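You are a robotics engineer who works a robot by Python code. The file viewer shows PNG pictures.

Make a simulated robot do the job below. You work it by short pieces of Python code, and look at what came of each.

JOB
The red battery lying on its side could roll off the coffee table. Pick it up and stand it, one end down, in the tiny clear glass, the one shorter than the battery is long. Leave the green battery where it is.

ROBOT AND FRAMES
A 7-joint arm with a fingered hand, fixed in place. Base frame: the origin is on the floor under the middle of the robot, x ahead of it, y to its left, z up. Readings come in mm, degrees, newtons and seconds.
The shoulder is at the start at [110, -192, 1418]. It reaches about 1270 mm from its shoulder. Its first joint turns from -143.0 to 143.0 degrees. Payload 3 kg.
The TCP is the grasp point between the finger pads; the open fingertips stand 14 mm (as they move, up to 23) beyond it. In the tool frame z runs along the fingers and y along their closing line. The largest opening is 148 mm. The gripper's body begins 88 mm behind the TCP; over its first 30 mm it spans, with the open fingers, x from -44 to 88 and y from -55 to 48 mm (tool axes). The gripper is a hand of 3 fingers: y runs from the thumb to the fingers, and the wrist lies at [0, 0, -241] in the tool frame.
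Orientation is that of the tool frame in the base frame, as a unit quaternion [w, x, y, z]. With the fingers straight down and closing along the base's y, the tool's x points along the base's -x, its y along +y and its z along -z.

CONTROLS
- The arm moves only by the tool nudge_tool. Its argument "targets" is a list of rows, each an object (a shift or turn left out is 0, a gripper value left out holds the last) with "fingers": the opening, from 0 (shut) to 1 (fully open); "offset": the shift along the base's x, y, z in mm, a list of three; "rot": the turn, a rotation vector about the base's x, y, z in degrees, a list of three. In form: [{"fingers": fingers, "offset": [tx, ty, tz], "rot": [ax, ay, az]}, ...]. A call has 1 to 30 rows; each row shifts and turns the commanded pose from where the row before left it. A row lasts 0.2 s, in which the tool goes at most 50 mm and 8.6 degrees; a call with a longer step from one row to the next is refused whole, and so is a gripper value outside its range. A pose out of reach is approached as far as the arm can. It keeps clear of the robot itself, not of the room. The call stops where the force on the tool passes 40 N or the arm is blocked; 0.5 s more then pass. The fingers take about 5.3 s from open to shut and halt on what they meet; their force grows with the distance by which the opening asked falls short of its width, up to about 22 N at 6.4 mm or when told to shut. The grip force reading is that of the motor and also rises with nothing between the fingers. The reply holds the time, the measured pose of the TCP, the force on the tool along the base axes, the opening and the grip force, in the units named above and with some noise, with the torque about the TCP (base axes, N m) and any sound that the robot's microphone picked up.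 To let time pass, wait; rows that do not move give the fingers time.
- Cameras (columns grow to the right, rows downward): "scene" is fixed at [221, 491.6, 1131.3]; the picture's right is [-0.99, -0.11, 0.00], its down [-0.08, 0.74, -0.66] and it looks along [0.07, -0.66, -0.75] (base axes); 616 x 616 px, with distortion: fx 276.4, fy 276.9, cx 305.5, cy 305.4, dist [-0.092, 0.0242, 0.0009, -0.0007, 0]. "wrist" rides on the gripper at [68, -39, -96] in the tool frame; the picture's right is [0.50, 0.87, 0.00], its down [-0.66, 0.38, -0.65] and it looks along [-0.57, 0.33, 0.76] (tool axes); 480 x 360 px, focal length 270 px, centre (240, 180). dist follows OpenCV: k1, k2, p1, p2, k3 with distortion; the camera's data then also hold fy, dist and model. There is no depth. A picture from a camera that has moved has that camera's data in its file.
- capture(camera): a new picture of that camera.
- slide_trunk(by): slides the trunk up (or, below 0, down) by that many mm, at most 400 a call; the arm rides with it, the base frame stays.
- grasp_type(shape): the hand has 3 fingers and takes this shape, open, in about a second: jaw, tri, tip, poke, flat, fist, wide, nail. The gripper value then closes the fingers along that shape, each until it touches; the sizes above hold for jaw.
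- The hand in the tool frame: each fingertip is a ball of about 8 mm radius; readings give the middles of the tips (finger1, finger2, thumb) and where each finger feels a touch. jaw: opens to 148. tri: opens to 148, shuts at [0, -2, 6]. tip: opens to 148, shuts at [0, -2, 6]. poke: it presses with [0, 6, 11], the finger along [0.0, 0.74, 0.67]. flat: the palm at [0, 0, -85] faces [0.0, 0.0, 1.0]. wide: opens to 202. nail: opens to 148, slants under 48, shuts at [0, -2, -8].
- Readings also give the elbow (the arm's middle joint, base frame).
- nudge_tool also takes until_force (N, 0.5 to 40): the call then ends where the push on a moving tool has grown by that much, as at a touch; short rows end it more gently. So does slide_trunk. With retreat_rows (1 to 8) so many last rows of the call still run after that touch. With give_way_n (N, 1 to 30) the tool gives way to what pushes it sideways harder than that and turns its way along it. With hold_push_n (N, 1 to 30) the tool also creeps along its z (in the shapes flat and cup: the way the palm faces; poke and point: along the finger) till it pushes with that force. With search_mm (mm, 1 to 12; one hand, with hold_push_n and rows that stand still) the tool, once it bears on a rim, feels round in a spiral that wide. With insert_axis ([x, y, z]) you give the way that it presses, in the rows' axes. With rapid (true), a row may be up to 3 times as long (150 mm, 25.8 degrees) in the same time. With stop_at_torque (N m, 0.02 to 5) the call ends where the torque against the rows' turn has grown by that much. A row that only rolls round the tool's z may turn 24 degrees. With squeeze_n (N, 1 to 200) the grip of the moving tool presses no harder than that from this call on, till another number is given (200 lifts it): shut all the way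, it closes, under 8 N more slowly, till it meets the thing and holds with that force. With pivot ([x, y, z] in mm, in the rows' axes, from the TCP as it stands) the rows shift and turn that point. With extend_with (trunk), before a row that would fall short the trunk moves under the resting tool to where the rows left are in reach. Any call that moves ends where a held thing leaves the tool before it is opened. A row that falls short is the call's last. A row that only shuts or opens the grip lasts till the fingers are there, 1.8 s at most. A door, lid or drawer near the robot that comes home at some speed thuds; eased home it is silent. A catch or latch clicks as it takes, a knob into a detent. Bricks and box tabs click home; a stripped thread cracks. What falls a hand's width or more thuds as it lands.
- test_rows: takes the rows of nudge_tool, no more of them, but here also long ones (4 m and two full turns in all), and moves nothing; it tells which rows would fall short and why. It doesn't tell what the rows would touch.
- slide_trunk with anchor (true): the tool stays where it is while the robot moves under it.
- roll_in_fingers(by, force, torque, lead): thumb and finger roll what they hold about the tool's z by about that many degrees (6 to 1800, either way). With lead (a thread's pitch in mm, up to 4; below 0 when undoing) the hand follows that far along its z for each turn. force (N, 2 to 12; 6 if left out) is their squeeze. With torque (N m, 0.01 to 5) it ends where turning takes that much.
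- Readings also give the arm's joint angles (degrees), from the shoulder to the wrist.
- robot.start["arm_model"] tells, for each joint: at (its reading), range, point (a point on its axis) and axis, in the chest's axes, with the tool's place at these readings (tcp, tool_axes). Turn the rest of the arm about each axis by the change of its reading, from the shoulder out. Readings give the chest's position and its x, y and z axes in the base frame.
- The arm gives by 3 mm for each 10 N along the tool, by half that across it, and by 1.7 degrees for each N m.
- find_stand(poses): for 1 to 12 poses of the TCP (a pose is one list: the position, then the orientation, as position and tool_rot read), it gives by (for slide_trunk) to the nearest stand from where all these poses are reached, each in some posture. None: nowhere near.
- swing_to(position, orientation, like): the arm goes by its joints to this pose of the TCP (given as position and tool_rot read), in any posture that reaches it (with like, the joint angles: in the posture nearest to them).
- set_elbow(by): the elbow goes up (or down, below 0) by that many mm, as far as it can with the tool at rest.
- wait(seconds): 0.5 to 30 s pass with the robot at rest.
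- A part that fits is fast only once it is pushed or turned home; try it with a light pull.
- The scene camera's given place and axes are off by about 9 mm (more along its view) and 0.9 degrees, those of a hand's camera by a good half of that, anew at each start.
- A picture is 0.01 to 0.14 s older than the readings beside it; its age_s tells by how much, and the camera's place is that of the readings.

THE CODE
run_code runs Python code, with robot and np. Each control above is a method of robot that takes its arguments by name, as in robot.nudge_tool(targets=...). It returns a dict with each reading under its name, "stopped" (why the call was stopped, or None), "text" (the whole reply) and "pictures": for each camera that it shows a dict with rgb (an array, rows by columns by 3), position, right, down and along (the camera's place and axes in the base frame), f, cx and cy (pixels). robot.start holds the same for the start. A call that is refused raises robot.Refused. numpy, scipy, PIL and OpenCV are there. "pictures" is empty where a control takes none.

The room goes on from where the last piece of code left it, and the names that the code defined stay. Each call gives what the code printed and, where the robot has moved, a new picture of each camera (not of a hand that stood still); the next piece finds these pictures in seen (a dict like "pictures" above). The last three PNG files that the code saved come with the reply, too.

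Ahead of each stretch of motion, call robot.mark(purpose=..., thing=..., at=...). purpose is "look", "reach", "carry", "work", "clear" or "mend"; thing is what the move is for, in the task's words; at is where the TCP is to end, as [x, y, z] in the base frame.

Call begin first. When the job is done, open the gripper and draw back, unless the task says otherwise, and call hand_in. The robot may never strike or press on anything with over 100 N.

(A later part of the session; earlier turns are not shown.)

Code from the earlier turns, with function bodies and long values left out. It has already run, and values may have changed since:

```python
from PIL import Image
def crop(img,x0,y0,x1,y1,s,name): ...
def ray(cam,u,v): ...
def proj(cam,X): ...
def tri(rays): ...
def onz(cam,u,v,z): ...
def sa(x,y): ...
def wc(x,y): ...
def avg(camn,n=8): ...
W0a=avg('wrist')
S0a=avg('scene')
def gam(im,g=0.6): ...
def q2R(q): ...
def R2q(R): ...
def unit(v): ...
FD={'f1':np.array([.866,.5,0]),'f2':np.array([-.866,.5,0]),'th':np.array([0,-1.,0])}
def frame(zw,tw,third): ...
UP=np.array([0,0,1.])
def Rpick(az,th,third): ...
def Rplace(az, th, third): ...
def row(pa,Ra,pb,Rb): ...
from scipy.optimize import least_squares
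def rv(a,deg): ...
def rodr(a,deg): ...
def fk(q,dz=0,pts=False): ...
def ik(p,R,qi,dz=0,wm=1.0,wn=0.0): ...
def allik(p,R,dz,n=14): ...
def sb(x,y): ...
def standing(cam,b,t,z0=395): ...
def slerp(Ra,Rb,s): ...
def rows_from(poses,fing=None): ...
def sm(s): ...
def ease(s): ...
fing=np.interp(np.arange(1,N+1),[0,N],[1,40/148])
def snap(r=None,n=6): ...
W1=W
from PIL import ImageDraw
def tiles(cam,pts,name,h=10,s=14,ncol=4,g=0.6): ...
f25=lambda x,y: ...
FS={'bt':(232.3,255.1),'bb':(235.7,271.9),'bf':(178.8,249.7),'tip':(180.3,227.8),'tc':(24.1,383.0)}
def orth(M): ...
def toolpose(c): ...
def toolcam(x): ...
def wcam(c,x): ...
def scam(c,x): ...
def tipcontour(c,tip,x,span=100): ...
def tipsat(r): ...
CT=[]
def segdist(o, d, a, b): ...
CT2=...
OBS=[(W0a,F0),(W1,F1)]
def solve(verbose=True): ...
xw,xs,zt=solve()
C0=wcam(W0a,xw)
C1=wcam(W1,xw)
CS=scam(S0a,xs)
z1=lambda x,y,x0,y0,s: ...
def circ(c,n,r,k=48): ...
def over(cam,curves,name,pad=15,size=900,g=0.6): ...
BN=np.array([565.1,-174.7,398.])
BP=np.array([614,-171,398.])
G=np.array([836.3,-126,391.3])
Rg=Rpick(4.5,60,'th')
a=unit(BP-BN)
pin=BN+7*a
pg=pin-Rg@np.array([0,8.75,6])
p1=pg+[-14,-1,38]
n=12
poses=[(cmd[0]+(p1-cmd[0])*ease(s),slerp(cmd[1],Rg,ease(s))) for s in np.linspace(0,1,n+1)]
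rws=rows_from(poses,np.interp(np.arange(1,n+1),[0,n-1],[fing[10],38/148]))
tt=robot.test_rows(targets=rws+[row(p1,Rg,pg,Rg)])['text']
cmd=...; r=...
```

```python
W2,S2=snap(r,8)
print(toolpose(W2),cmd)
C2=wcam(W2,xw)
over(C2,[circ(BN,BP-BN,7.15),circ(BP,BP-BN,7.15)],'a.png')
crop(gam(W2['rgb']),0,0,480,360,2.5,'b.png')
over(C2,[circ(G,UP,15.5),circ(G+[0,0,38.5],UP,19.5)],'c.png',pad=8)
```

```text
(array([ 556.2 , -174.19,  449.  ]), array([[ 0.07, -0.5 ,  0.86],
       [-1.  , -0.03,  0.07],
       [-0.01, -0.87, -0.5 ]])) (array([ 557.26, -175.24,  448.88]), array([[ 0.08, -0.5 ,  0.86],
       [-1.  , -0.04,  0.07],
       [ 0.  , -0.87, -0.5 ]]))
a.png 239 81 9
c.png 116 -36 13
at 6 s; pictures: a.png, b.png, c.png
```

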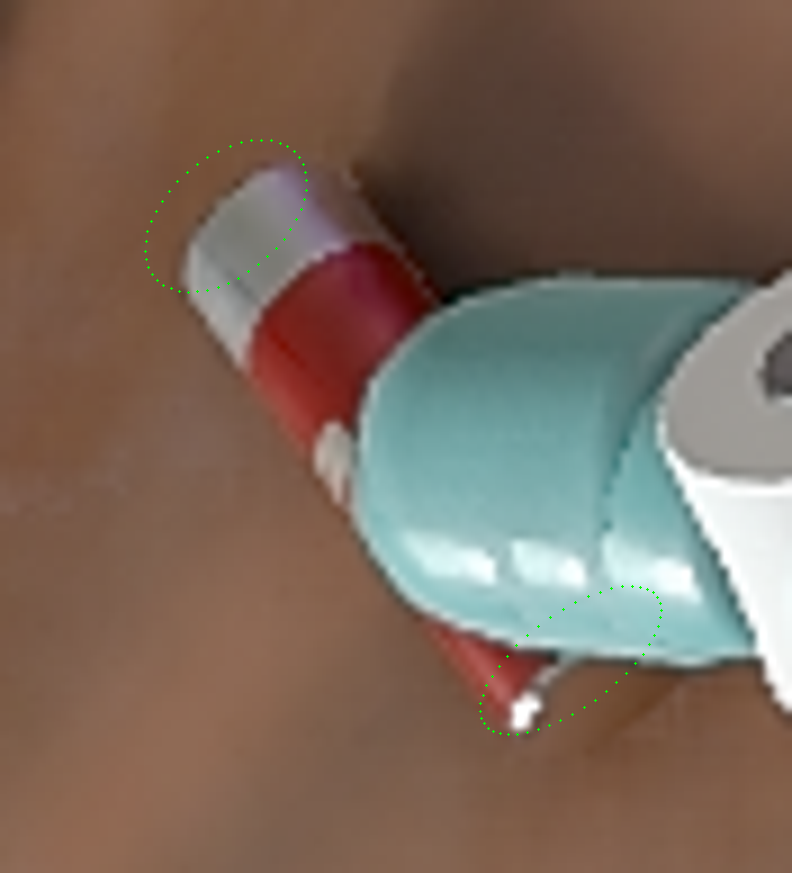

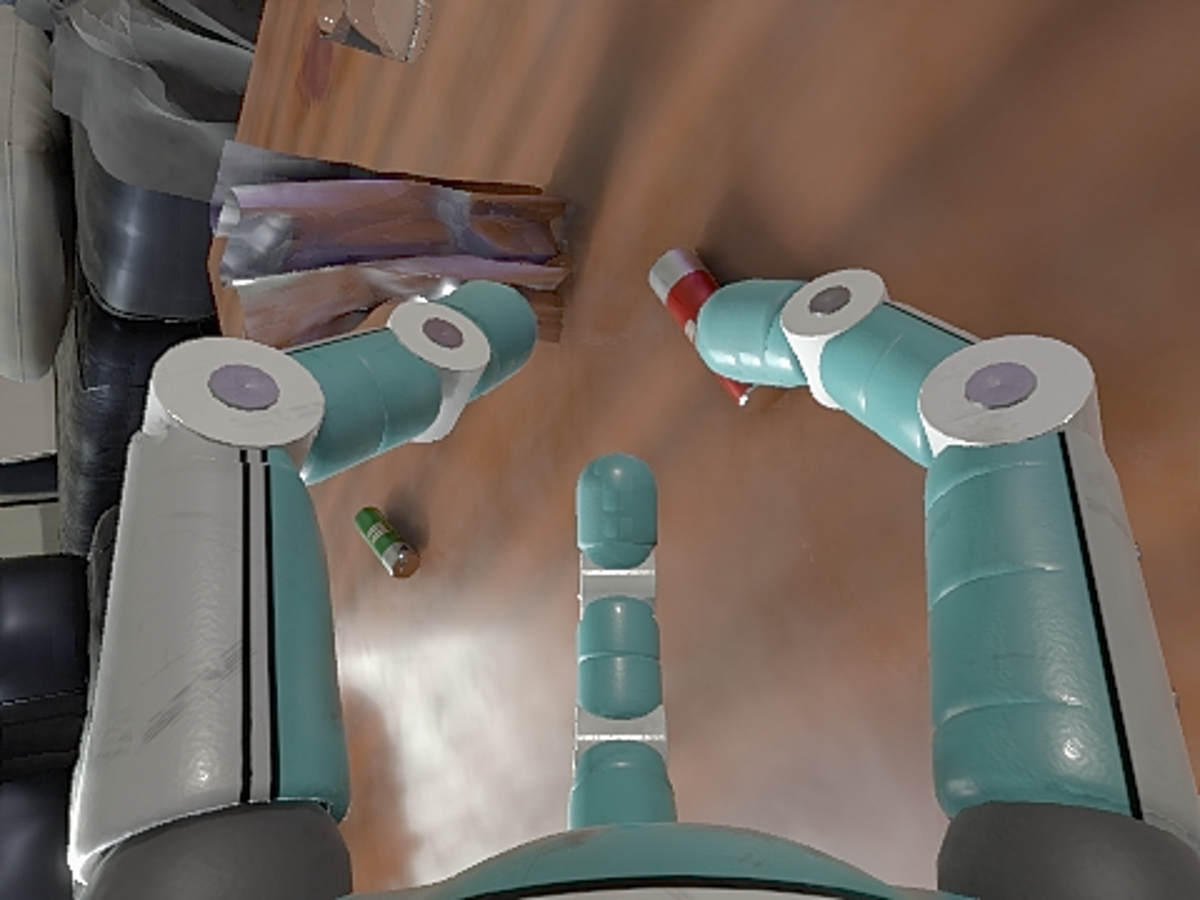

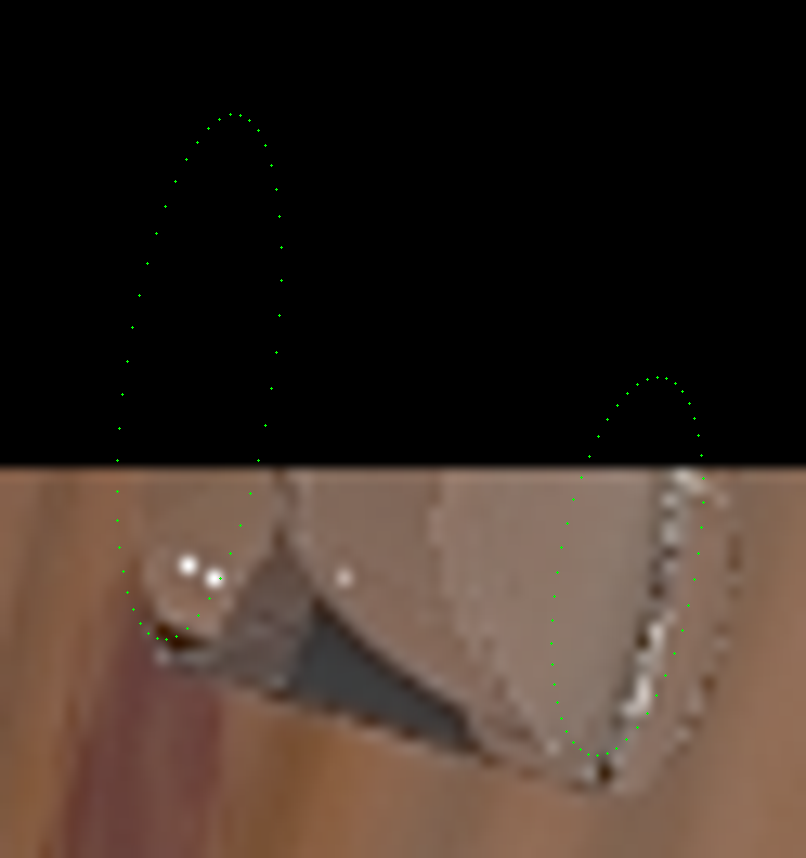

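```python
def tipdir(i,sl=20): # from tip centre back along distal link
    k=['f1','f2','th'][i]; s=np.radians(sl if i<2 else 0); return FD[k]*np.sin(s)-UP*np.cos(s)
T2=np.array(r['fingertips'])
T2s=[FD[k]*(T2[i]@FD[k])+[0,0,6] for i,k in enumerate(['f1','f2','th'])]
CT3=[(1,np.array([-71,41,6.]),CT[1][1],.5,10),(2,CT2[4][0],CT2[4][1],.5,10),(0,CT2[5][0],CT2[5][1],.5,10)]
CT3+=[(i,tp,CT[3+i][1],1.5,20) for i,tp in enumerate(tipsat(53))]
for i in range(3):
    pts=tipcontour(W2,T2s[i],xw,span=120 if i==0 else 90);print(len(pts));CT3.append((i,T2s[i],pts,.4,20))
A2=lambda pts:[z1(x,y,239,81,9) for x,y in pts]; A1=lambda pts:[z1(x,y,245,130,14) for x,y in pts]; A0=lambda pts:[z1(x,y,240,145,10) for x,y in pts]
BO=[(W2,'side',A2([(190,298),(215,333),(250,378),(290,435),(325,485),(428,628),(465,678),(495,718),(385,220),(415,262),(440,297)])),
    (W2,'pos',A2([(184,270),(200,232),(235,195),(275,168)])),(W2,'neg',A2([(520,700),(555,668)])),
    (W1,'side',A1([(400,303),(650,293),(280,468),(400,466),(650,458)])),(W1,'pos',A1([(216,375)])),(W1,'neg',A1([(704,370),(767,370)])),
    (W0a,'side',A0([(460,195),(380,305),(520,245),(440,345)])),(W0a,'pos',A0([(362,392)])),(W0a,'neg',A0([(522,172)]))]
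FX={'rim':[(W1,z1(335,512,130,150,14)),('S',z1(178,325,135,260,10))],
    'green':[(W0a,wc(977,490)),(W2,f25(387,542)),('S',sa(510,665))]}
def solve2(verbose=True):
    ob={}
    for c,F in OBS:
        for k in F: ob.setdefault(k,[]).append((c,F[k]))
    for k in FS: ob.setdefault(k,[]).append(('S',FS[k]))
    ob.update(FX);names=[k for k in ob if len(ob[k])>1]
    X0=[tri([ray(S0a if isinstance(c,str) else c,*p) for c,p in ob[k]])[0] for k in names];nt=len(CT3)
    def res(v,pr=False):
        xw,xs,rho,zt=v[:6],v[6:12],v[12],v[13];bx,by,az,Lb,rb=v[14:19];dr=v[19:19+nt];X=dict(zip(names,v[19+nt:].reshape(-1,3)));out=[]
        out+=list(xw/[3,3,5,.4,.4,.4])+list(xs/[6,6,9,.7,.7,.7])+[(rho-8.5)/.5,(Lb-49)/1,(rb-7.15)/.2]
        t=toolcam(xw);cs=scam(S0a,xs);cc={}
        def C(c):
            if isinstance(c,str):return cs
            if id(c) not in cc:cc[id(c)]=wcam(c,xw)
            return cc[id(c)]
        for (i,tp,pts,sd,sl),d in zip(CT3,dr):
            tp=tp+d*FD[['f1','f2','th'][i]];out.append(d/sd)
            e=np.array([segdist(*ray(t,*p),tp,tp+15*tipdir(i,sl))-rho for p in pts]);out+=list(e/0.3*np.sqrt(3/len(e)))
            if pr:print('tip',tp,e.round(1))
        for k in names:
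            for c,p in ob[k]:
                e=proj(C(c),X[k])[0]-p;out+=list(e/(1. if k in FX else .55))
                if pr:print(k,e,end=';')
        a=np.array([np.cos(np.radians(az)),np.sin(np.radians(az)),0]);bn=np.array([bx,by,zt+rb])
        for c,kind,pts in BO:
            c=C(c);sc=270/np.linalg.norm(bn+a*25-c['position'])
            if kind=='side': e=np.array([segdist(*ray(c,*p),bn-20*a,bn+70*a)-rb for p in pts])*sc
            else:
                cv=proj(c,circ(bn+(a*Lb if kind=='pos' else 0),a,rb,120)).astype(np.float64)
                e=[]
                for p in pts:
                    j=np.argmin(np.linalg.norm((cv[1:]+cv[:-1])/2-p,axis=1));u=unit(cv[j+1]-cv[j]);w=p-cv[j];e.append(u[0]*w[1]-u[1]*w[0])
                e=np.array(e)
            out+=list(e/.7)
            if pr:print(kind,e.round(1))
        out+=[(X['bb'][2]-zt)/1,(X['tc'][2]-zt)/2,(X['bt'][2]-X['bf'][2])/1.5,(X['green'][2]-zt-rb)/.7]
        if pr:print(X)
        return np.array(out)
    s=least_squares(res,np.r_[xw,xs,8.7,390,565,-175,4.5,49,7.15,np.zeros(nt),np.ravel(X0)],x_scale='jac',max_nfev=30)
    res(s.x,verbose);sd=np.sqrt(np.diag(np.linalg.inv(s.jac.T@s.jac)))
    print(s.x[:19]);print(sd[:19]);return s.x
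v=solve2();xw,xs,zt=v[:6],v[6:12],v[13]
a=np.array([np.cos(np.radians(v[16])),np.sin(np.radians(v[16])),0]);BN=np.array([v[14],v[15],zt+v[18]]);BP=BN+a*v[17];rb=v[18]
C2=wcam(W2,xw)
over(C2,[circ(BN,BP-BN,rb),circ(BP,BP-BN,rb)],'a.png')
```

```text
14
21
15
tip [-71.06  41.04   6.  ] [-0.1 -0.  -0.1 -0.3 -0.4 -0.2 -0.  -0.1 -0.3 -0.2 -0.2 -0.1 -0.1  0.2  0.5  0.5  0.3  0.2  0.2  0.3  0.4]
tip [  0.   -81.31   6.  ] [-0.2 -0.2  0.   0.1  0.2  0.1]
tip [70.5  40.71  6.  ] [-0.4 -0.4 -0.3  0.  -0.1  0. ]
tip [44.91 25.93  6.  ] [-0.5 -0.1 -0.1  0.2  0.2  0.3  0.2  0.3  0.2  0.1 -0.1 -0.2  0.1  0.3]
tip [-45.1   26.04   6.  ] [-0.1 -0.1 -0.   0.   0.   0.2  0.6  0.5  0.2  0.1  0.2 -0.2 -0.1 -0.  -0.3 -0.5 -0.4 -0.3 -0.2 -0.3 -0.3]
tip [  0.   -53.88   6.  ] [ 0.3 -0.1 -0.2 -0.  -0.  -0.1 -0.1 -0.   0.1  0.2  0.1  0.3  0.2  0.3  0.4  0.2 -0.1 -0.5 -1. ]
tip [23.74 13.71  6.  ] [0.2 0.3 0.4 0.2 0.2 0.2 0.4 0.4 0.2 0.2 0.2 0.4 1.  2.4]
tip [-23.44  13.53   6.  ] [-0.4 -0.5 -0.4 -0.4 -0.3 -0.3 -0.6 -0.5 -0.6 -0.8 -0.6 -0.6 -0.6 -0.4 -0.2 -0.2  0.  -0.  -0.1  0.  -0.2]
tip [  0.   -27.56   6.  ] [ 0.6  0.3  0.1  0.1  0.2  0.3  0.5  0.2  0.2  0.   0.  -0.1 -0.2 -0.2 -0.5]
bt [-0.71  0.97];bt [ 0.7  -0.04];bt [-0.03 -0.23];bb [-0.64  0.8 ];bb [0.58 0.02];bb [ 0.14 -0.01];bf [0.07 0.14];bf [ 0.03 -0.08];bf [ 0.03 -0.  ];tip [-0.03  0.06];tip [0.08 0.14];tc [-0.31 -0.24];tc [ 0.31 -0.05];tc [-0.12  0.08];s1 [-0.11  1.  ];s1 [ 0.45 -0.3 ];rim [ 0.16 -0.03];rim [-0.2  -0.26];green [-0.26 -0.28];green [-0.4  -0.05];green [0.41 0.34];side [ 0.3  0.3  0.   0.1  0.2  0.1 -0.  -0.1  0.8  0.5  0.3]
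pos [-0.   0.4  0.7  0.3]
neg [0.1 0.7]
side [-0.  -0.2  0.3  0.3  0.1]
pos [-1.5]
neg [-0.8  1.4]
side [-0.4 -0.8  0.2  0.2]
pos [-0.5]
neg [-0.4]
{'bt': array([ 577.33, -305.98,  473.64]), 'bb': array([ 578.85, -305.74,  386.7 ]), 'bf': array([ 800.52, -316.9 ,  473.56]), 'tip': array([ 791.5 , -364.66,  543.06]), 'tc': array([1098.06,  252.35,  388.7 ]), 's1': array([ 613.34, -348.85,  477.98]), 'rim': array([ 838.05, -125.32,  427.5 ]), 'green': array([651.78,  43.91, 394.03])}
[  -3.41    3.07   -4.25   -0.19   -0.02    0.39    4.71    1.02   -7.37   -0.38    0.48   -0.19    9.11  386.75  564.93 -173.66    3.19   48.27    7.31]
[0.23 0.29 0.54 0.07 0.07 0.09 5.12 5.27 6.71 0.25 0.29 0.21 0.1  1.65 0.94 0.98 0.58 0.59 0.13]
a.png 243 83 9
at 6 s; pictures: a.png
```

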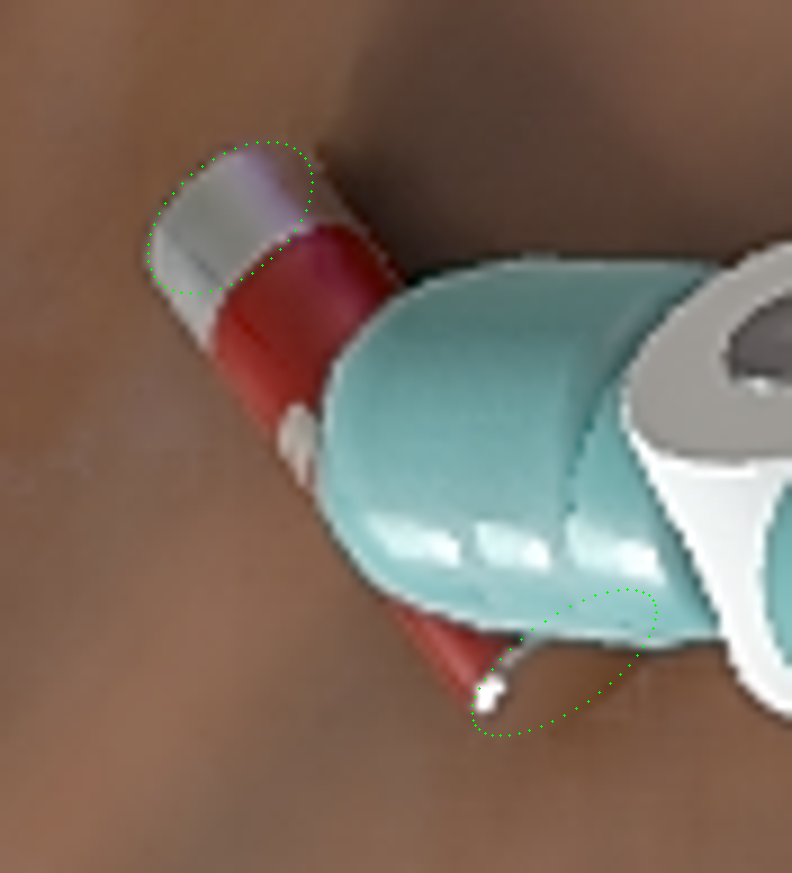

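```python
Rg=Rpick(3.8,60,'th')
pin=BN+7.5*a
off=toolpose(W2)[0]-cmd[0]
pg=pin-Rg@np.array([0,8.75,6])-off; pg[2]=416; print(pg,off)
def path(pb,Rb,n,lead=1.0):
    out=[]
    for s in np.linspace(0,1,n+1):
        e=ease(s);el=ease(min(1,s*lead));p=cmd[0]+(pb-cmd[0])*np.array([el,el,e]);out.append((p,slerp(cmd[1],Rb,el)))
    return out
poses=path(pg,Rg,6,1.5)
r=robot.nudge_tool(targets=rows_from(poses,32/148));print(r['text']);cmd=poses[-1]
```

```text
[ 572.66 -174.35  416.  ] [-1.07  1.05  0.13]
t: 7.9
position: [570.4, -171.8, 415.5]
tool_rot: [-0.367, 0.633, -0.591, 0.342]
force: [-0.8, 0.7, 0.3]
wrist_torque: [0.01, 0.0, -0.02]
opening: 30.8
grip_force: 0.0
shape: jaw
fingertips: [[20.7, 12.1, 6.3], [-21.5, 12.2, 6.2], [0.3, -24.0, 5.7]]
joint angles: [-55.1, -6.5, 10.2, 15.4, -77.0, -11.1, -51.6]
elbow: [168.6, -299.1, 738.6]
joints allow a turn about the tool's z of: [220.0, -120.0]
trunk travel left (down, up): [-536.0, 354.0]
chest position: [0.8, -2.0, 1334.3]
chest axes: [[1.0, 0.0, -0.0005], [0.0, 1.0, 0.0016], [0.0005, -0.0016, 1.0]]
at 8 s; pictures: scene, wrist
```

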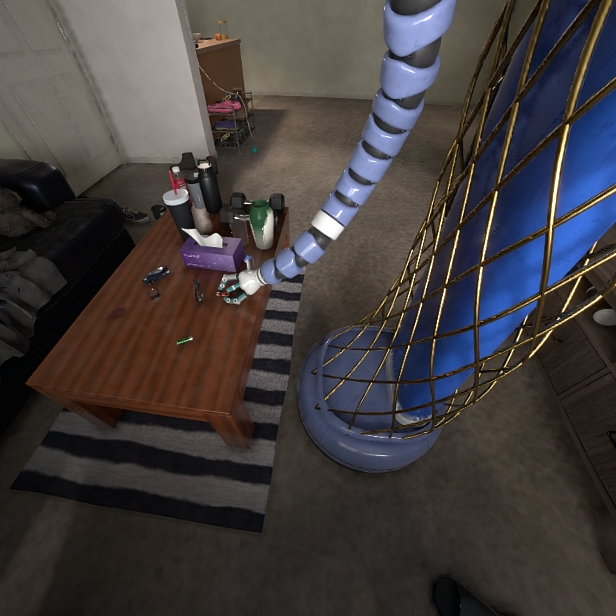

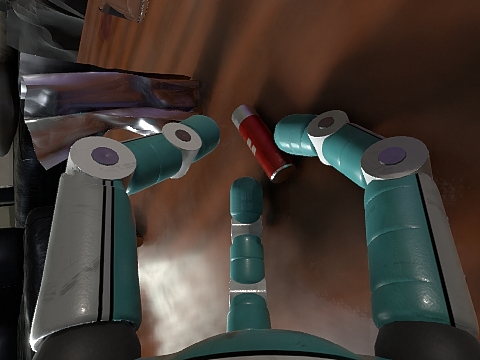

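```python
W3,S3=snap(r,8)
pt,Rt=toolpose(W3);print(pt,cmd[0]);print(Rt)
C3=wcam(W3,xw)
tips=[pt+Rt@t for t in np.array(r['fingertips'])];print(tips)
over(C3,[circ(BN,BP-BN,rb),circ(BP,BP-BN,rb)]+[circ(t,t-C3['position'],9) for t in tips],'a.png',size=1200)
```

```text
[ 570.95 -174.11  416.32] [ 572.66 -174.35  416.  ]
[[ 0.07 -0.5   0.87]
 [-1.   -0.03  0.06]
 [-0.   -0.87 -0.5 ]]
[array([ 571.81, -194.8 ,  402.68]), array([ 568.76, -152.71,  402.67]), array([ 587.82, -173.25,  434.29])]
a.png 166 90 7
at 8 s; pictures: a.png
```

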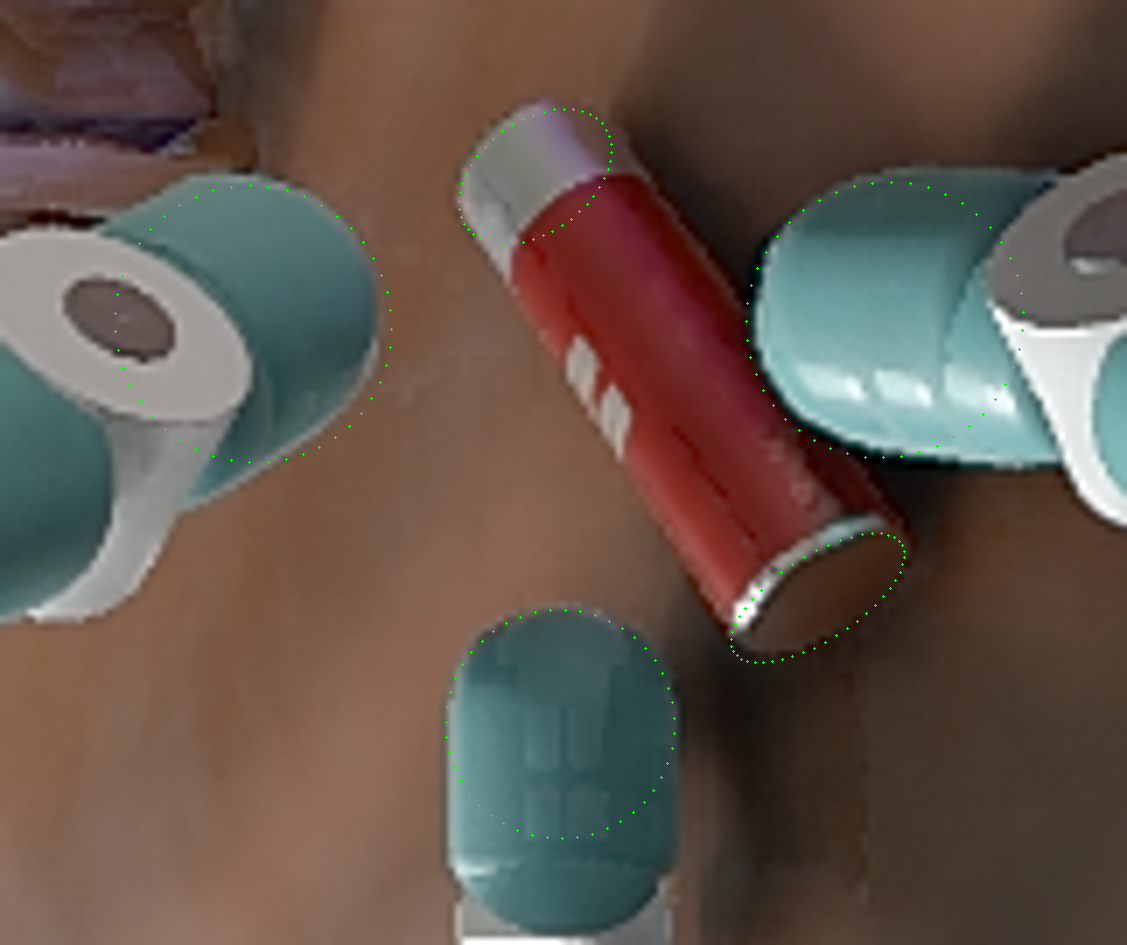

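```python
A3=lambda pts:[z1(x,y,166,90,7) for x,y in pts]
BO+=[(W3,'side',A3([(475,232),(512,287),(560,365),(620,462),(680,555),(722,617),(648,175),(700,245),(740,298),(865,468),(898,515)])),
     (W3,'pos',A3([(458,185),(472,148),(505,117),(545,101)])),(W3,'neg',A3([(748,618),(785,572),(835,540),(875,528)]))]
BO=[b for b in BO if not(b[0] is W1 and b[1]=='neg')]
v=solve2(False);xw,xs,zt=v[:6],v[6:12],v[13]
a=np.array([np.cos(np.radians(v[16])),np.sin(np.radians(v[16])),0]);BN=np.array([v[14],v[15],zt+v[18]]);BP=BN+a*v[17];rb=v[18]
C3=wcam(W3,xw)
over(C3,[circ(BN,BP-BN,rb),circ(BP,BP-BN,rb)],'a.png')
mid=pt+Rt@np.array([0,8.75,6]); lat=np.cross(UP,a); print((mid-BN)@a,(mid-BN)@lat,mid[2]-BN[2])
```

```text
[  -3.24    3.3    -4.35   -0.14   -0.09    0.36    4.79    1.51   -8.44   -0.38    0.46   -0.19    9.06  385.65  565.02 -173.78    3.68   49.39    7.5 ]
[0.23 0.28 0.54 0.07 0.07 0.09 5.11 5.25 6.42 0.25 0.29 0.21 0.1  1.14 0.66 0.73 0.36 0.47 0.09]
a.png 216 89 8
6.736542813598535 -0.6996131593342942 12.594191502351407
at 8 s; pictures: a.png
```

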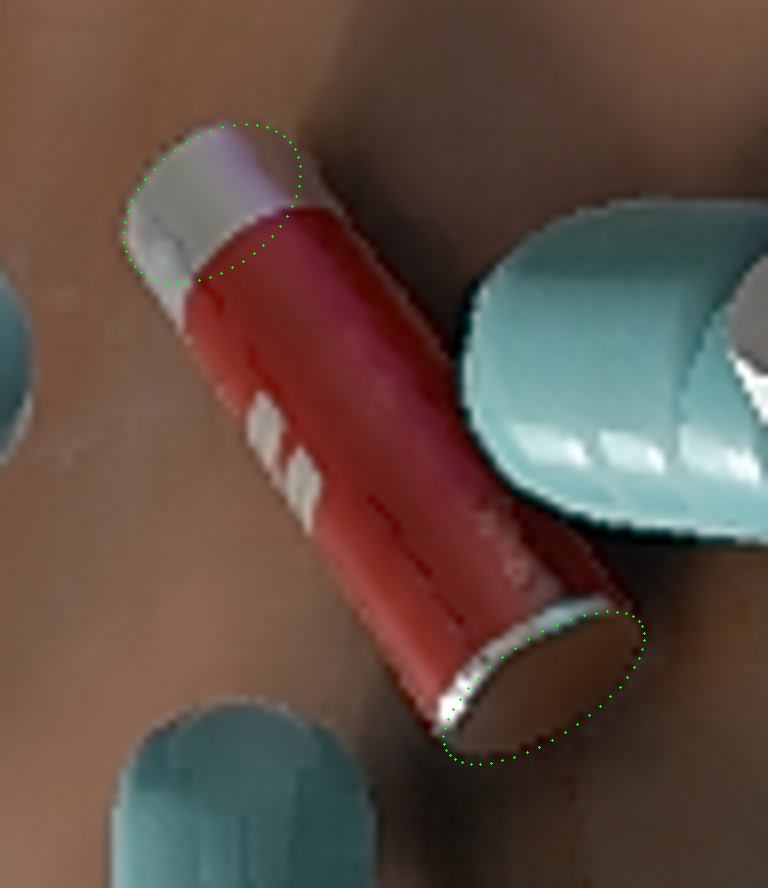

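```python
rws=[{'offset':[0.4,0.1,-2]}]*2+[{'offset':[0,0,-0.7]}]*11
r=robot.nudge_tool(targets=rws,until_force=2.0);print(r['text'])
W4,S4=snap(r,8)
pt,Rt=toolpose(W4);print(pt);print(Rt)
C4=wcam(W4,xw)
tips=[pt+Rt@t for t in np.array(r['fingertips'])];print(tips)
over(C4,[circ(BN,BP-BN,rb),circ(BP,BP-BN,rb)]+[circ(t,t-C4['position'],9) for t in tips],'a.png',size=1200)
```

```text
t: 9.7
position: [573.5, -174.1, 412.5]
tool_rot: [-0.366, 0.632, -0.591, 0.342]
force: [1.5, 1.1, 2.2]
wrist_torque: [0.02, -0.01, -0.01]
opening: 31.6
grip_force: 0.1
shape: jaw
fingertips: [[20.4, 10.6, 6.6], [-21.5, 12.2, 6.2], [0.3, -24.0, 5.7]]
touch: [[23.8, 19.1, 11.3], [-24.3, 18.5, 11.8], -]
joint angles: [-56.0, -6.2, 10.1, 15.0, -77.9, -11.1, -50.0]
elbow: [175.5, -297.3, 736.9]
joints allow a turn about the tool's z of: [220.0, -120.0]
trunk travel left (down, up): [-536.0, 354.0]
chest position: [0.8, -1.9, 1334.3]
chest axes: [[1.0, 0.0, -0.0004], [0.0, 1.0, 0.0015], [0.0004, -0.0015, 1.0]]
stopped in row 6: the force on the tool changed by as much as was asked; the commanded pose now lies on the row's line, as far along as the tool got
[ 571.79 -172.86  411.98]
[[ 0.07 -0.5   0.86]
 [-1.   -0.03  0.06]
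 [-0.   -0.87 -0.5 ]]
[array([ 573.58, -193.17,  399.47]), array([ 569.66, -151.43,  398.36]), array([ 588.68, -172.08,  429.95])]
a.png 167 87 7
at 10 s; pictures: scene, wrist, a.png
```

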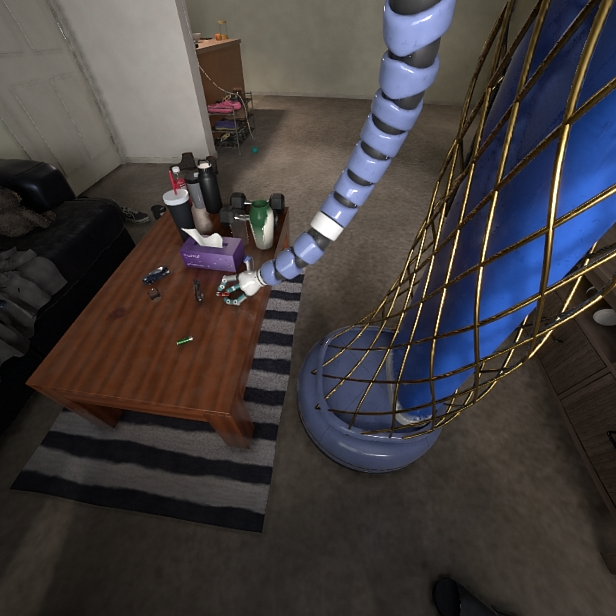

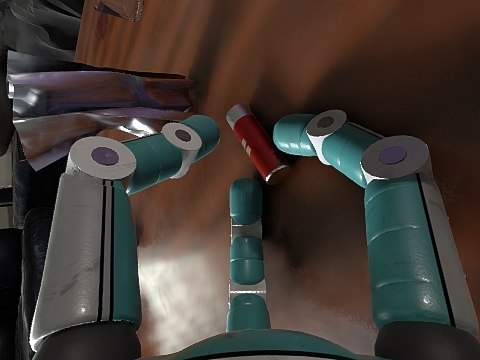

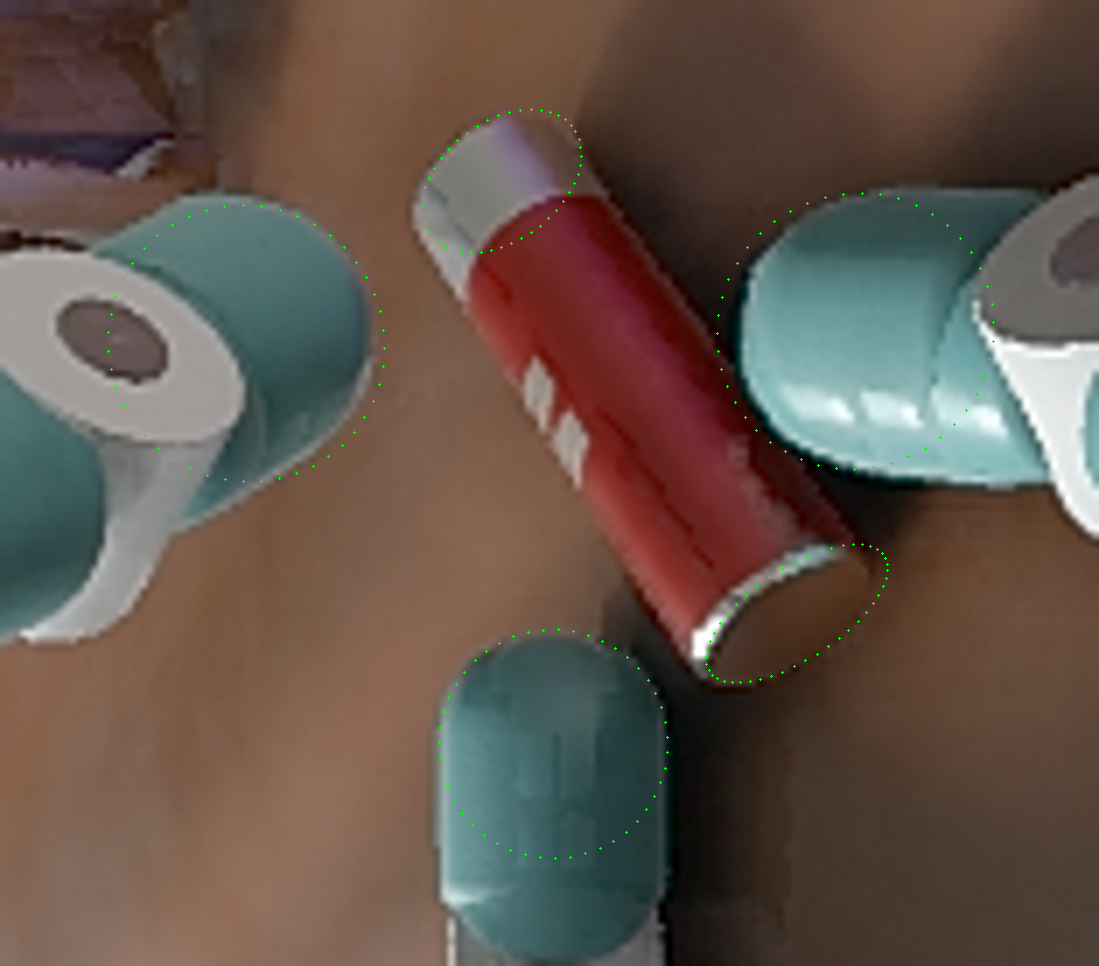

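```python
A4=lambda pts:[z1(x,y,167,87,7) for x,y in pts]
O4={'side':A4([(425,245),(467,303),(520,388),(580,486),(635,575),(685,655),(610,200),(660,268),(710,337),(820,487),(855,538)]),
    'pos':A4([(411,205),(425,168),(460,135),(500,116)]),'neg':A4([(708,640),(745,595),(795,562),(835,552)])}
def edgeres(c,O,bn,a,Lb,rb):
    out=[];sc=270/np.linalg.norm(bn+a*25-c['position'])
    for kind,pts in O.items():
        if kind=='side': out+=[(segdist(*ray(c,*p),bn-20*a,bn+70*a)-rb)*sc for p in pts]
        else:
            cv=proj(c,circ(bn+a*{'pos':Lb,'neg':0,'band':BAND}[kind],a,rb,120))
            for p in pts:
                j=np.argmin(np.linalg.norm((cv[1:]+cv[:-1])/2-p,axis=1));u=unit(cv[j+1]-cv[j]);w=p-cv[j];out.append(u[0]*w[1]-u[1]*w[0])
    return np.array(out)
BAND=40
for c,O in ((C4,O4),(C3,{b[1]:b[2] for b in BO if b[0] is W3})):
    f=lambda v:edgeres(c,O,np.array([v[0],v[1],390+v[4]]),np.array([np.cos(np.radians(v[2])),np.sin(np.radians(v[2])),0]),v[3],v[4])
    s=least_squares(f,[563,-175,3.7,49,7.2]);print(s.x,s.fun.round(1))
    pt_,Rt_=toolpose(W4 if c is C4 else W3);mid=pt_+Rt_@np.array([0,8.75,6]);bn=np.array([*s.x[:2],390+s.x[4]])
    print((mid-bn)@a,(mid-bn)@lat,mid[2]-bn[2])
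```

```text
[ 563.15 -175.51    3.82   48.22    7.15] [ 0.2 -0.5 -0.3  0.   0.2  0.3 -0.1  0.   0.   0.1 -0.1 -0.2 -0.1  0.2  0.1  0.3 -0.  -0.3  0. ]
9.635969167167927 2.1039658731924558 4.253982136471961
[ 562.84 -176.68    3.73   48.09    7.25] [-0.1 -0.3 -0.   0.3  0.2  0.  -0.2 -0.1  0.1  0.2  0.  -0.  -0.2 -0.   0.3  0.2 -0.1 -0.1  0. ]
9.100001217936526 2.055150508154767 8.501025246326492
at 10 s; pictures: none, as the robot has not moved
```

```python
rb=7.17;Lb=48.2
rws=[{'offset':[-1.0,-1.4,0.1],'fingers':25/148},{'offset':[-0.8,-0.8,-0.5]},{'offset':[0,0,-0.9]}]
r=robot.nudge_tool(targets=rws);print(r['text'])
```

```text
t: 10.9
position: [569.7, -173.8, 410.5]
tool_rot: [-0.366, 0.632, -0.591, 0.342]
force: [0.7, 0.0, 2.1]
wrist_torque: [-0.01, 0.02, 0.03]
opening: 23.6
grip_force: 0.1
shape: jaw
fingertips: [[19.1, 10.0, 7.1], [-18.1, 9.7, 5.8], [0.3, -20.3, 6.0]]
touch: [[21.4, 16.9, 12.0], [-21.6, 18.2, 11.5], -]
joint angles: [-56.1, -6.3, 10.1, 15.0, -78.1, -11.2, -49.7]
elbow: [171.2, -297.7, 737.7]
joints allow a turn about the tool's z of: [220.0, -120.0]
trunk travel left (down, up): [-536.0, 354.0]
chest position: [0.8, -1.9, 1334.4]
chest axes: [[1.0, 0.0, -0.0004], [0.0, 1.0, 0.0015], [0.0004, -0.0015, 1.0]]
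at 11 s; pictures: scene, wrist
```

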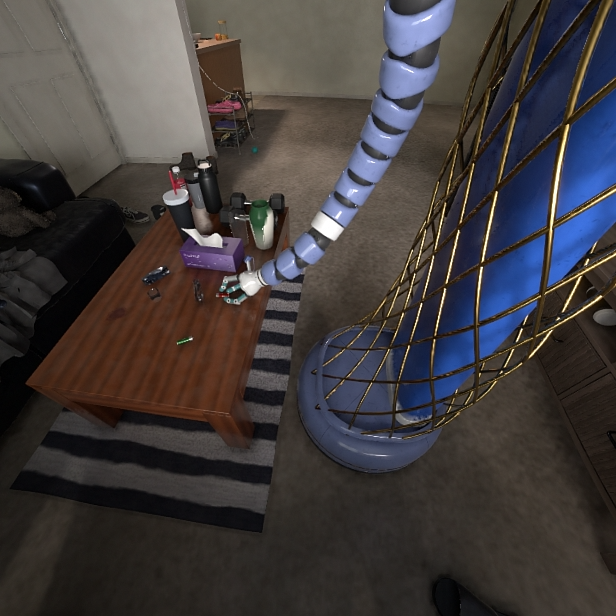

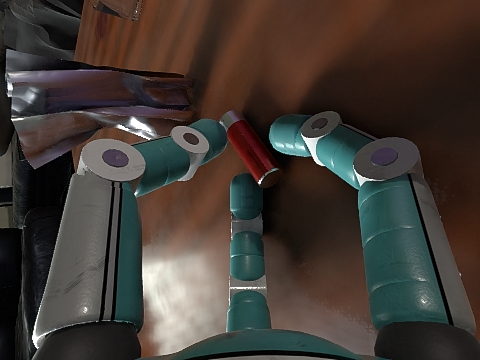

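```python
W5,S5=snap(r,8)
pt,Rt=toolpose(W5);print(pt);print(Rt)
C5=wcam(W5,xw)
BN=np.array([563,-176.1,397.2]);BP=BN+a*Lb
tips=[pt+Rt@t for t in np.array(r['fingertips'])];print([((t-BN)@a,(t-BN)@lat,t[2]) for t in tips])
over(C5,[circ(BN,BP-BN,rb),circ(BP,BP-BN,rb)]+[circ(t,t-C5['position'],9) for t in tips],'a.png',size=1200)
```

```text
[ 569.51 -174.33  410.93]
[[ 0.07 -0.5   0.87]
 [-1.   -0.03  0.06]
 [-0.   -0.87 -0.5 ]]
[(np.float64(7.854091626663091), np.float64(-17.72762739832744), np.float64(398.6927938179344)), (np.float64(6.757454332107203), np.float64(19.467616268359457), np.float64(399.65779624918997)), (np.float64(21.919401034241453), np.float64(1.0754903345066058), np.float64(425.55075030095117))]
a.png 174 85 8
at 11 s; pictures: a.png
```

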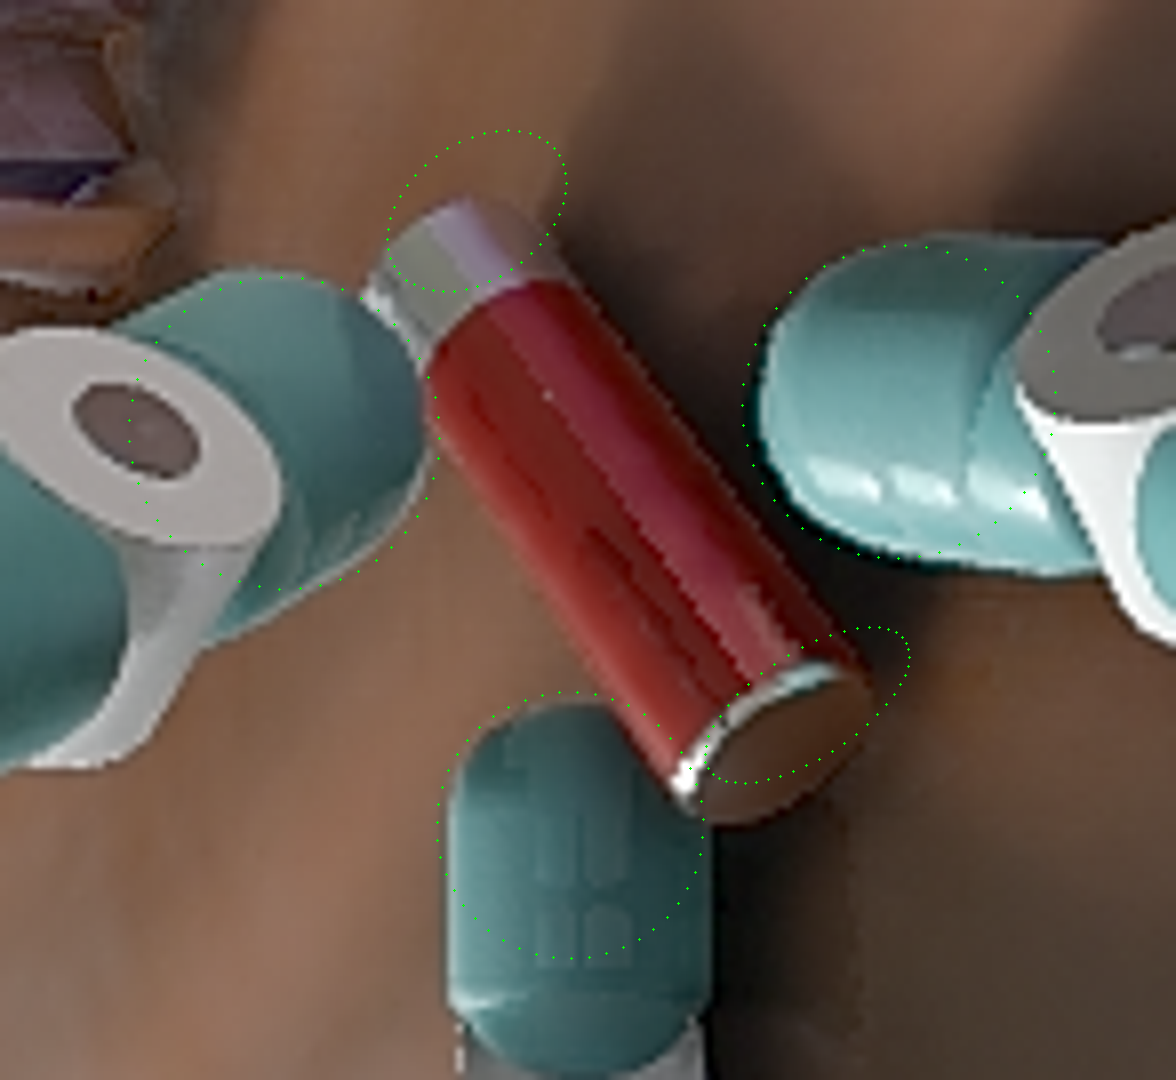

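```python
rws=[{'offset':[0,0.8,-0.3],'fingers':15/148},{'offset':[0,0,0]},{'offset':[0,0,0]},{'offset':[0,0,0]}]
r=robot.nudge_tool(targets=rws,squeeze_n=7);print(r['text'])
```

```text
t: 13.5
position: [570.9, -172.9, 411.6]
tool_rot: [-0.366, 0.632, -0.591, 0.342]
force: [0.2, -0.3, -0.2]
mean force: [0.09, 0.08, 0.21]
wrist_torque: [-0.01, 0.02, 0.0]
opening: 14.6
grip_force: 0.0
shape: jaw
fingertips: [[14.8, 8.3, 6.4], [-13.9, 7.8, 5.6], [0.1, -14.0, 5.8]]
touch: [[7.4, 9.0, 6.4], [-7.2, 8.5, 7.2], -]
joint angles: [-56.2, -6.3, 10.0, 14.9, -78.2, -11.2, -49.6]
elbow: [173.6, -296.3, 741.6]
joints allow a turn about the tool's z of: [220.0, -120.0]
trunk travel left (down, up): [-536.0, 354.0]
chest position: [0.9, -2.0, 1334.3]
chest axes: [[1.0, 0.0, -0.0005], [0.0, 1.0, 0.0016], [0.0005, -0.0016, 1.0]]
at 14 s; pictures: scene, wrist
```

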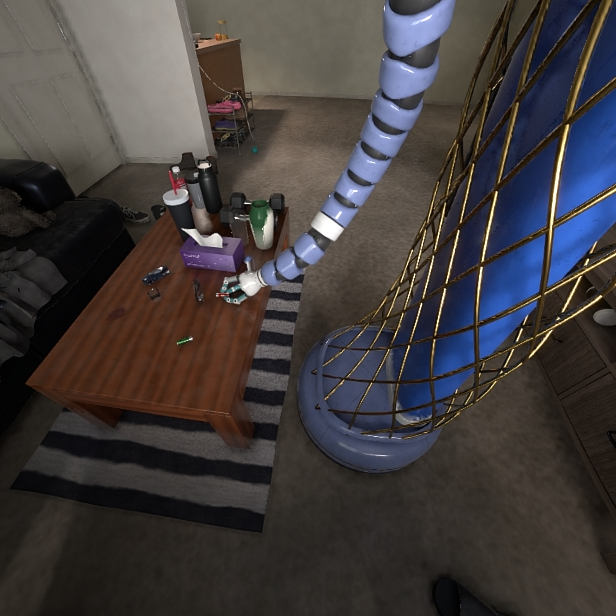

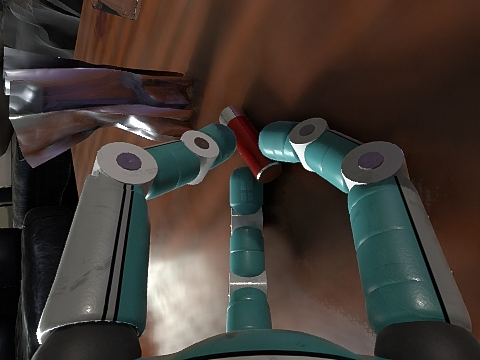

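```python
W6,S6=snap(r,6)
pt,Rt=toolpose(W6);print(pt);print(Rt)
crop(gam(W6['rgb']),170,85,330,225,7,'a.png')
```

```text
[ 570.49 -174.07  410.86]
[[ 0.07 -0.5   0.86]
 [-1.   -0.04  0.06]
 [ 0.   -0.87 -0.5 ]]
at 14 s; pictures: a.png
```

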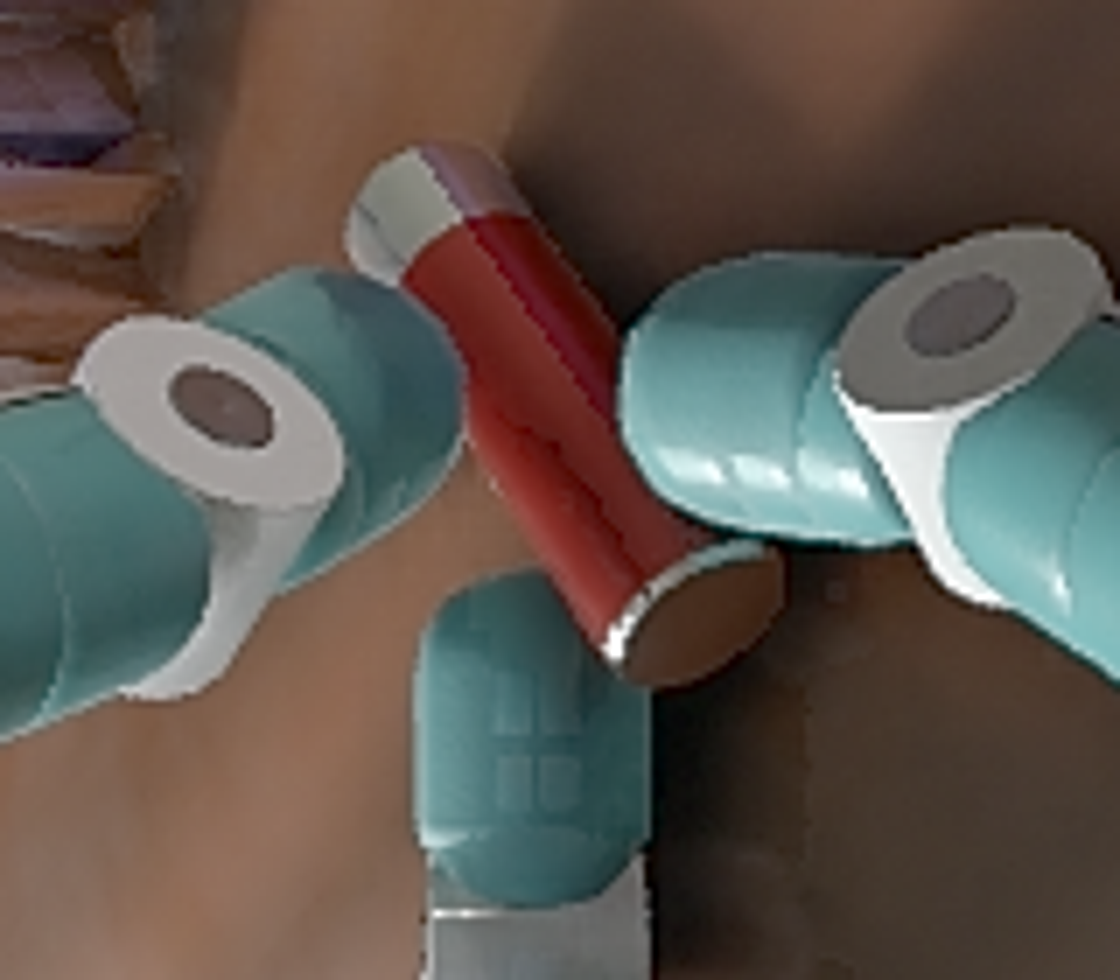

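```python
robot.mark(purpose='carry',thing='red battery',at=[832,-132,447])
r=robot.nudge_tool(targets=[{'offset':[0,0,z]} for z in (2,4,7,7)]);print(r['text'])
```

```text
t: 15.1
position: [570.2, -172.8, 431.2]
tool_rot: [-0.366, 0.633, -0.591, 0.341]
force: [-0.1, 0.7, 0.4]
wrist_torque: [0.05, 0.03, 0.02]
opening: 13.6
grip_force: 0.0
shape: jaw
fingertips: [[12.9, 7.8, 6.5], [-13.1, 8.0, 6.0], [0.1, -14.0, 5.8]]
touch: [[6.8, 8.4, 5.9], [-6.7, 9.6, 6.0], -]
joint angles: [-51.9, -7.0, 10.4, 16.9, -72.6, -10.8, -58.5]
elbow: [162.7, -304.8, 744.4]
joints allow a turn about the tool's z of: [230.0, -120.0]
trunk travel left (down, up): [-536.0, 354.0]
chest position: [0.8, -2.0, 1334.3]
chest axes: [[1.0, 0.0, -0.0005], [0.0, 1.0, 0.0016], [0.0005, -0.0016, 1.0]]
at 15 s; pictures: scene, wrist
```

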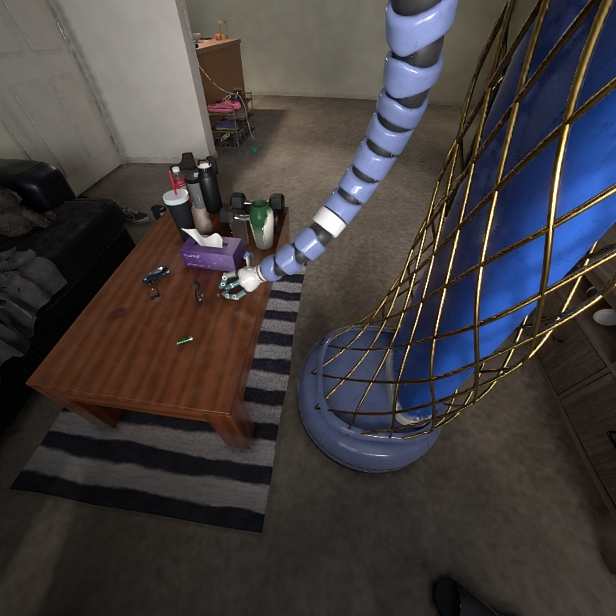

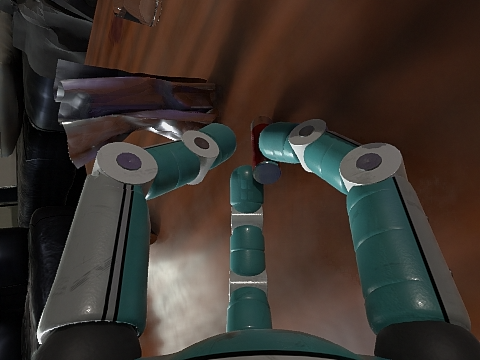

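```python
W7,S7=snap(r,6)
pt,Rt=toolpose(W7);print(pt);print(Rt)
crop(gam(W7['rgb']),170,85,330,225,7,'a.png')
crop(gam(S7['rgb']),190,255,270,315,12,'b.png')
```

```text
[ 570.55 -172.13  431.62]
[[ 0.07 -0.5   0.87]
 [-1.   -0.04  0.06]
 [ 0.   -0.87 -0.5 ]]
at 15 s; pictures: a.png, b.png
```

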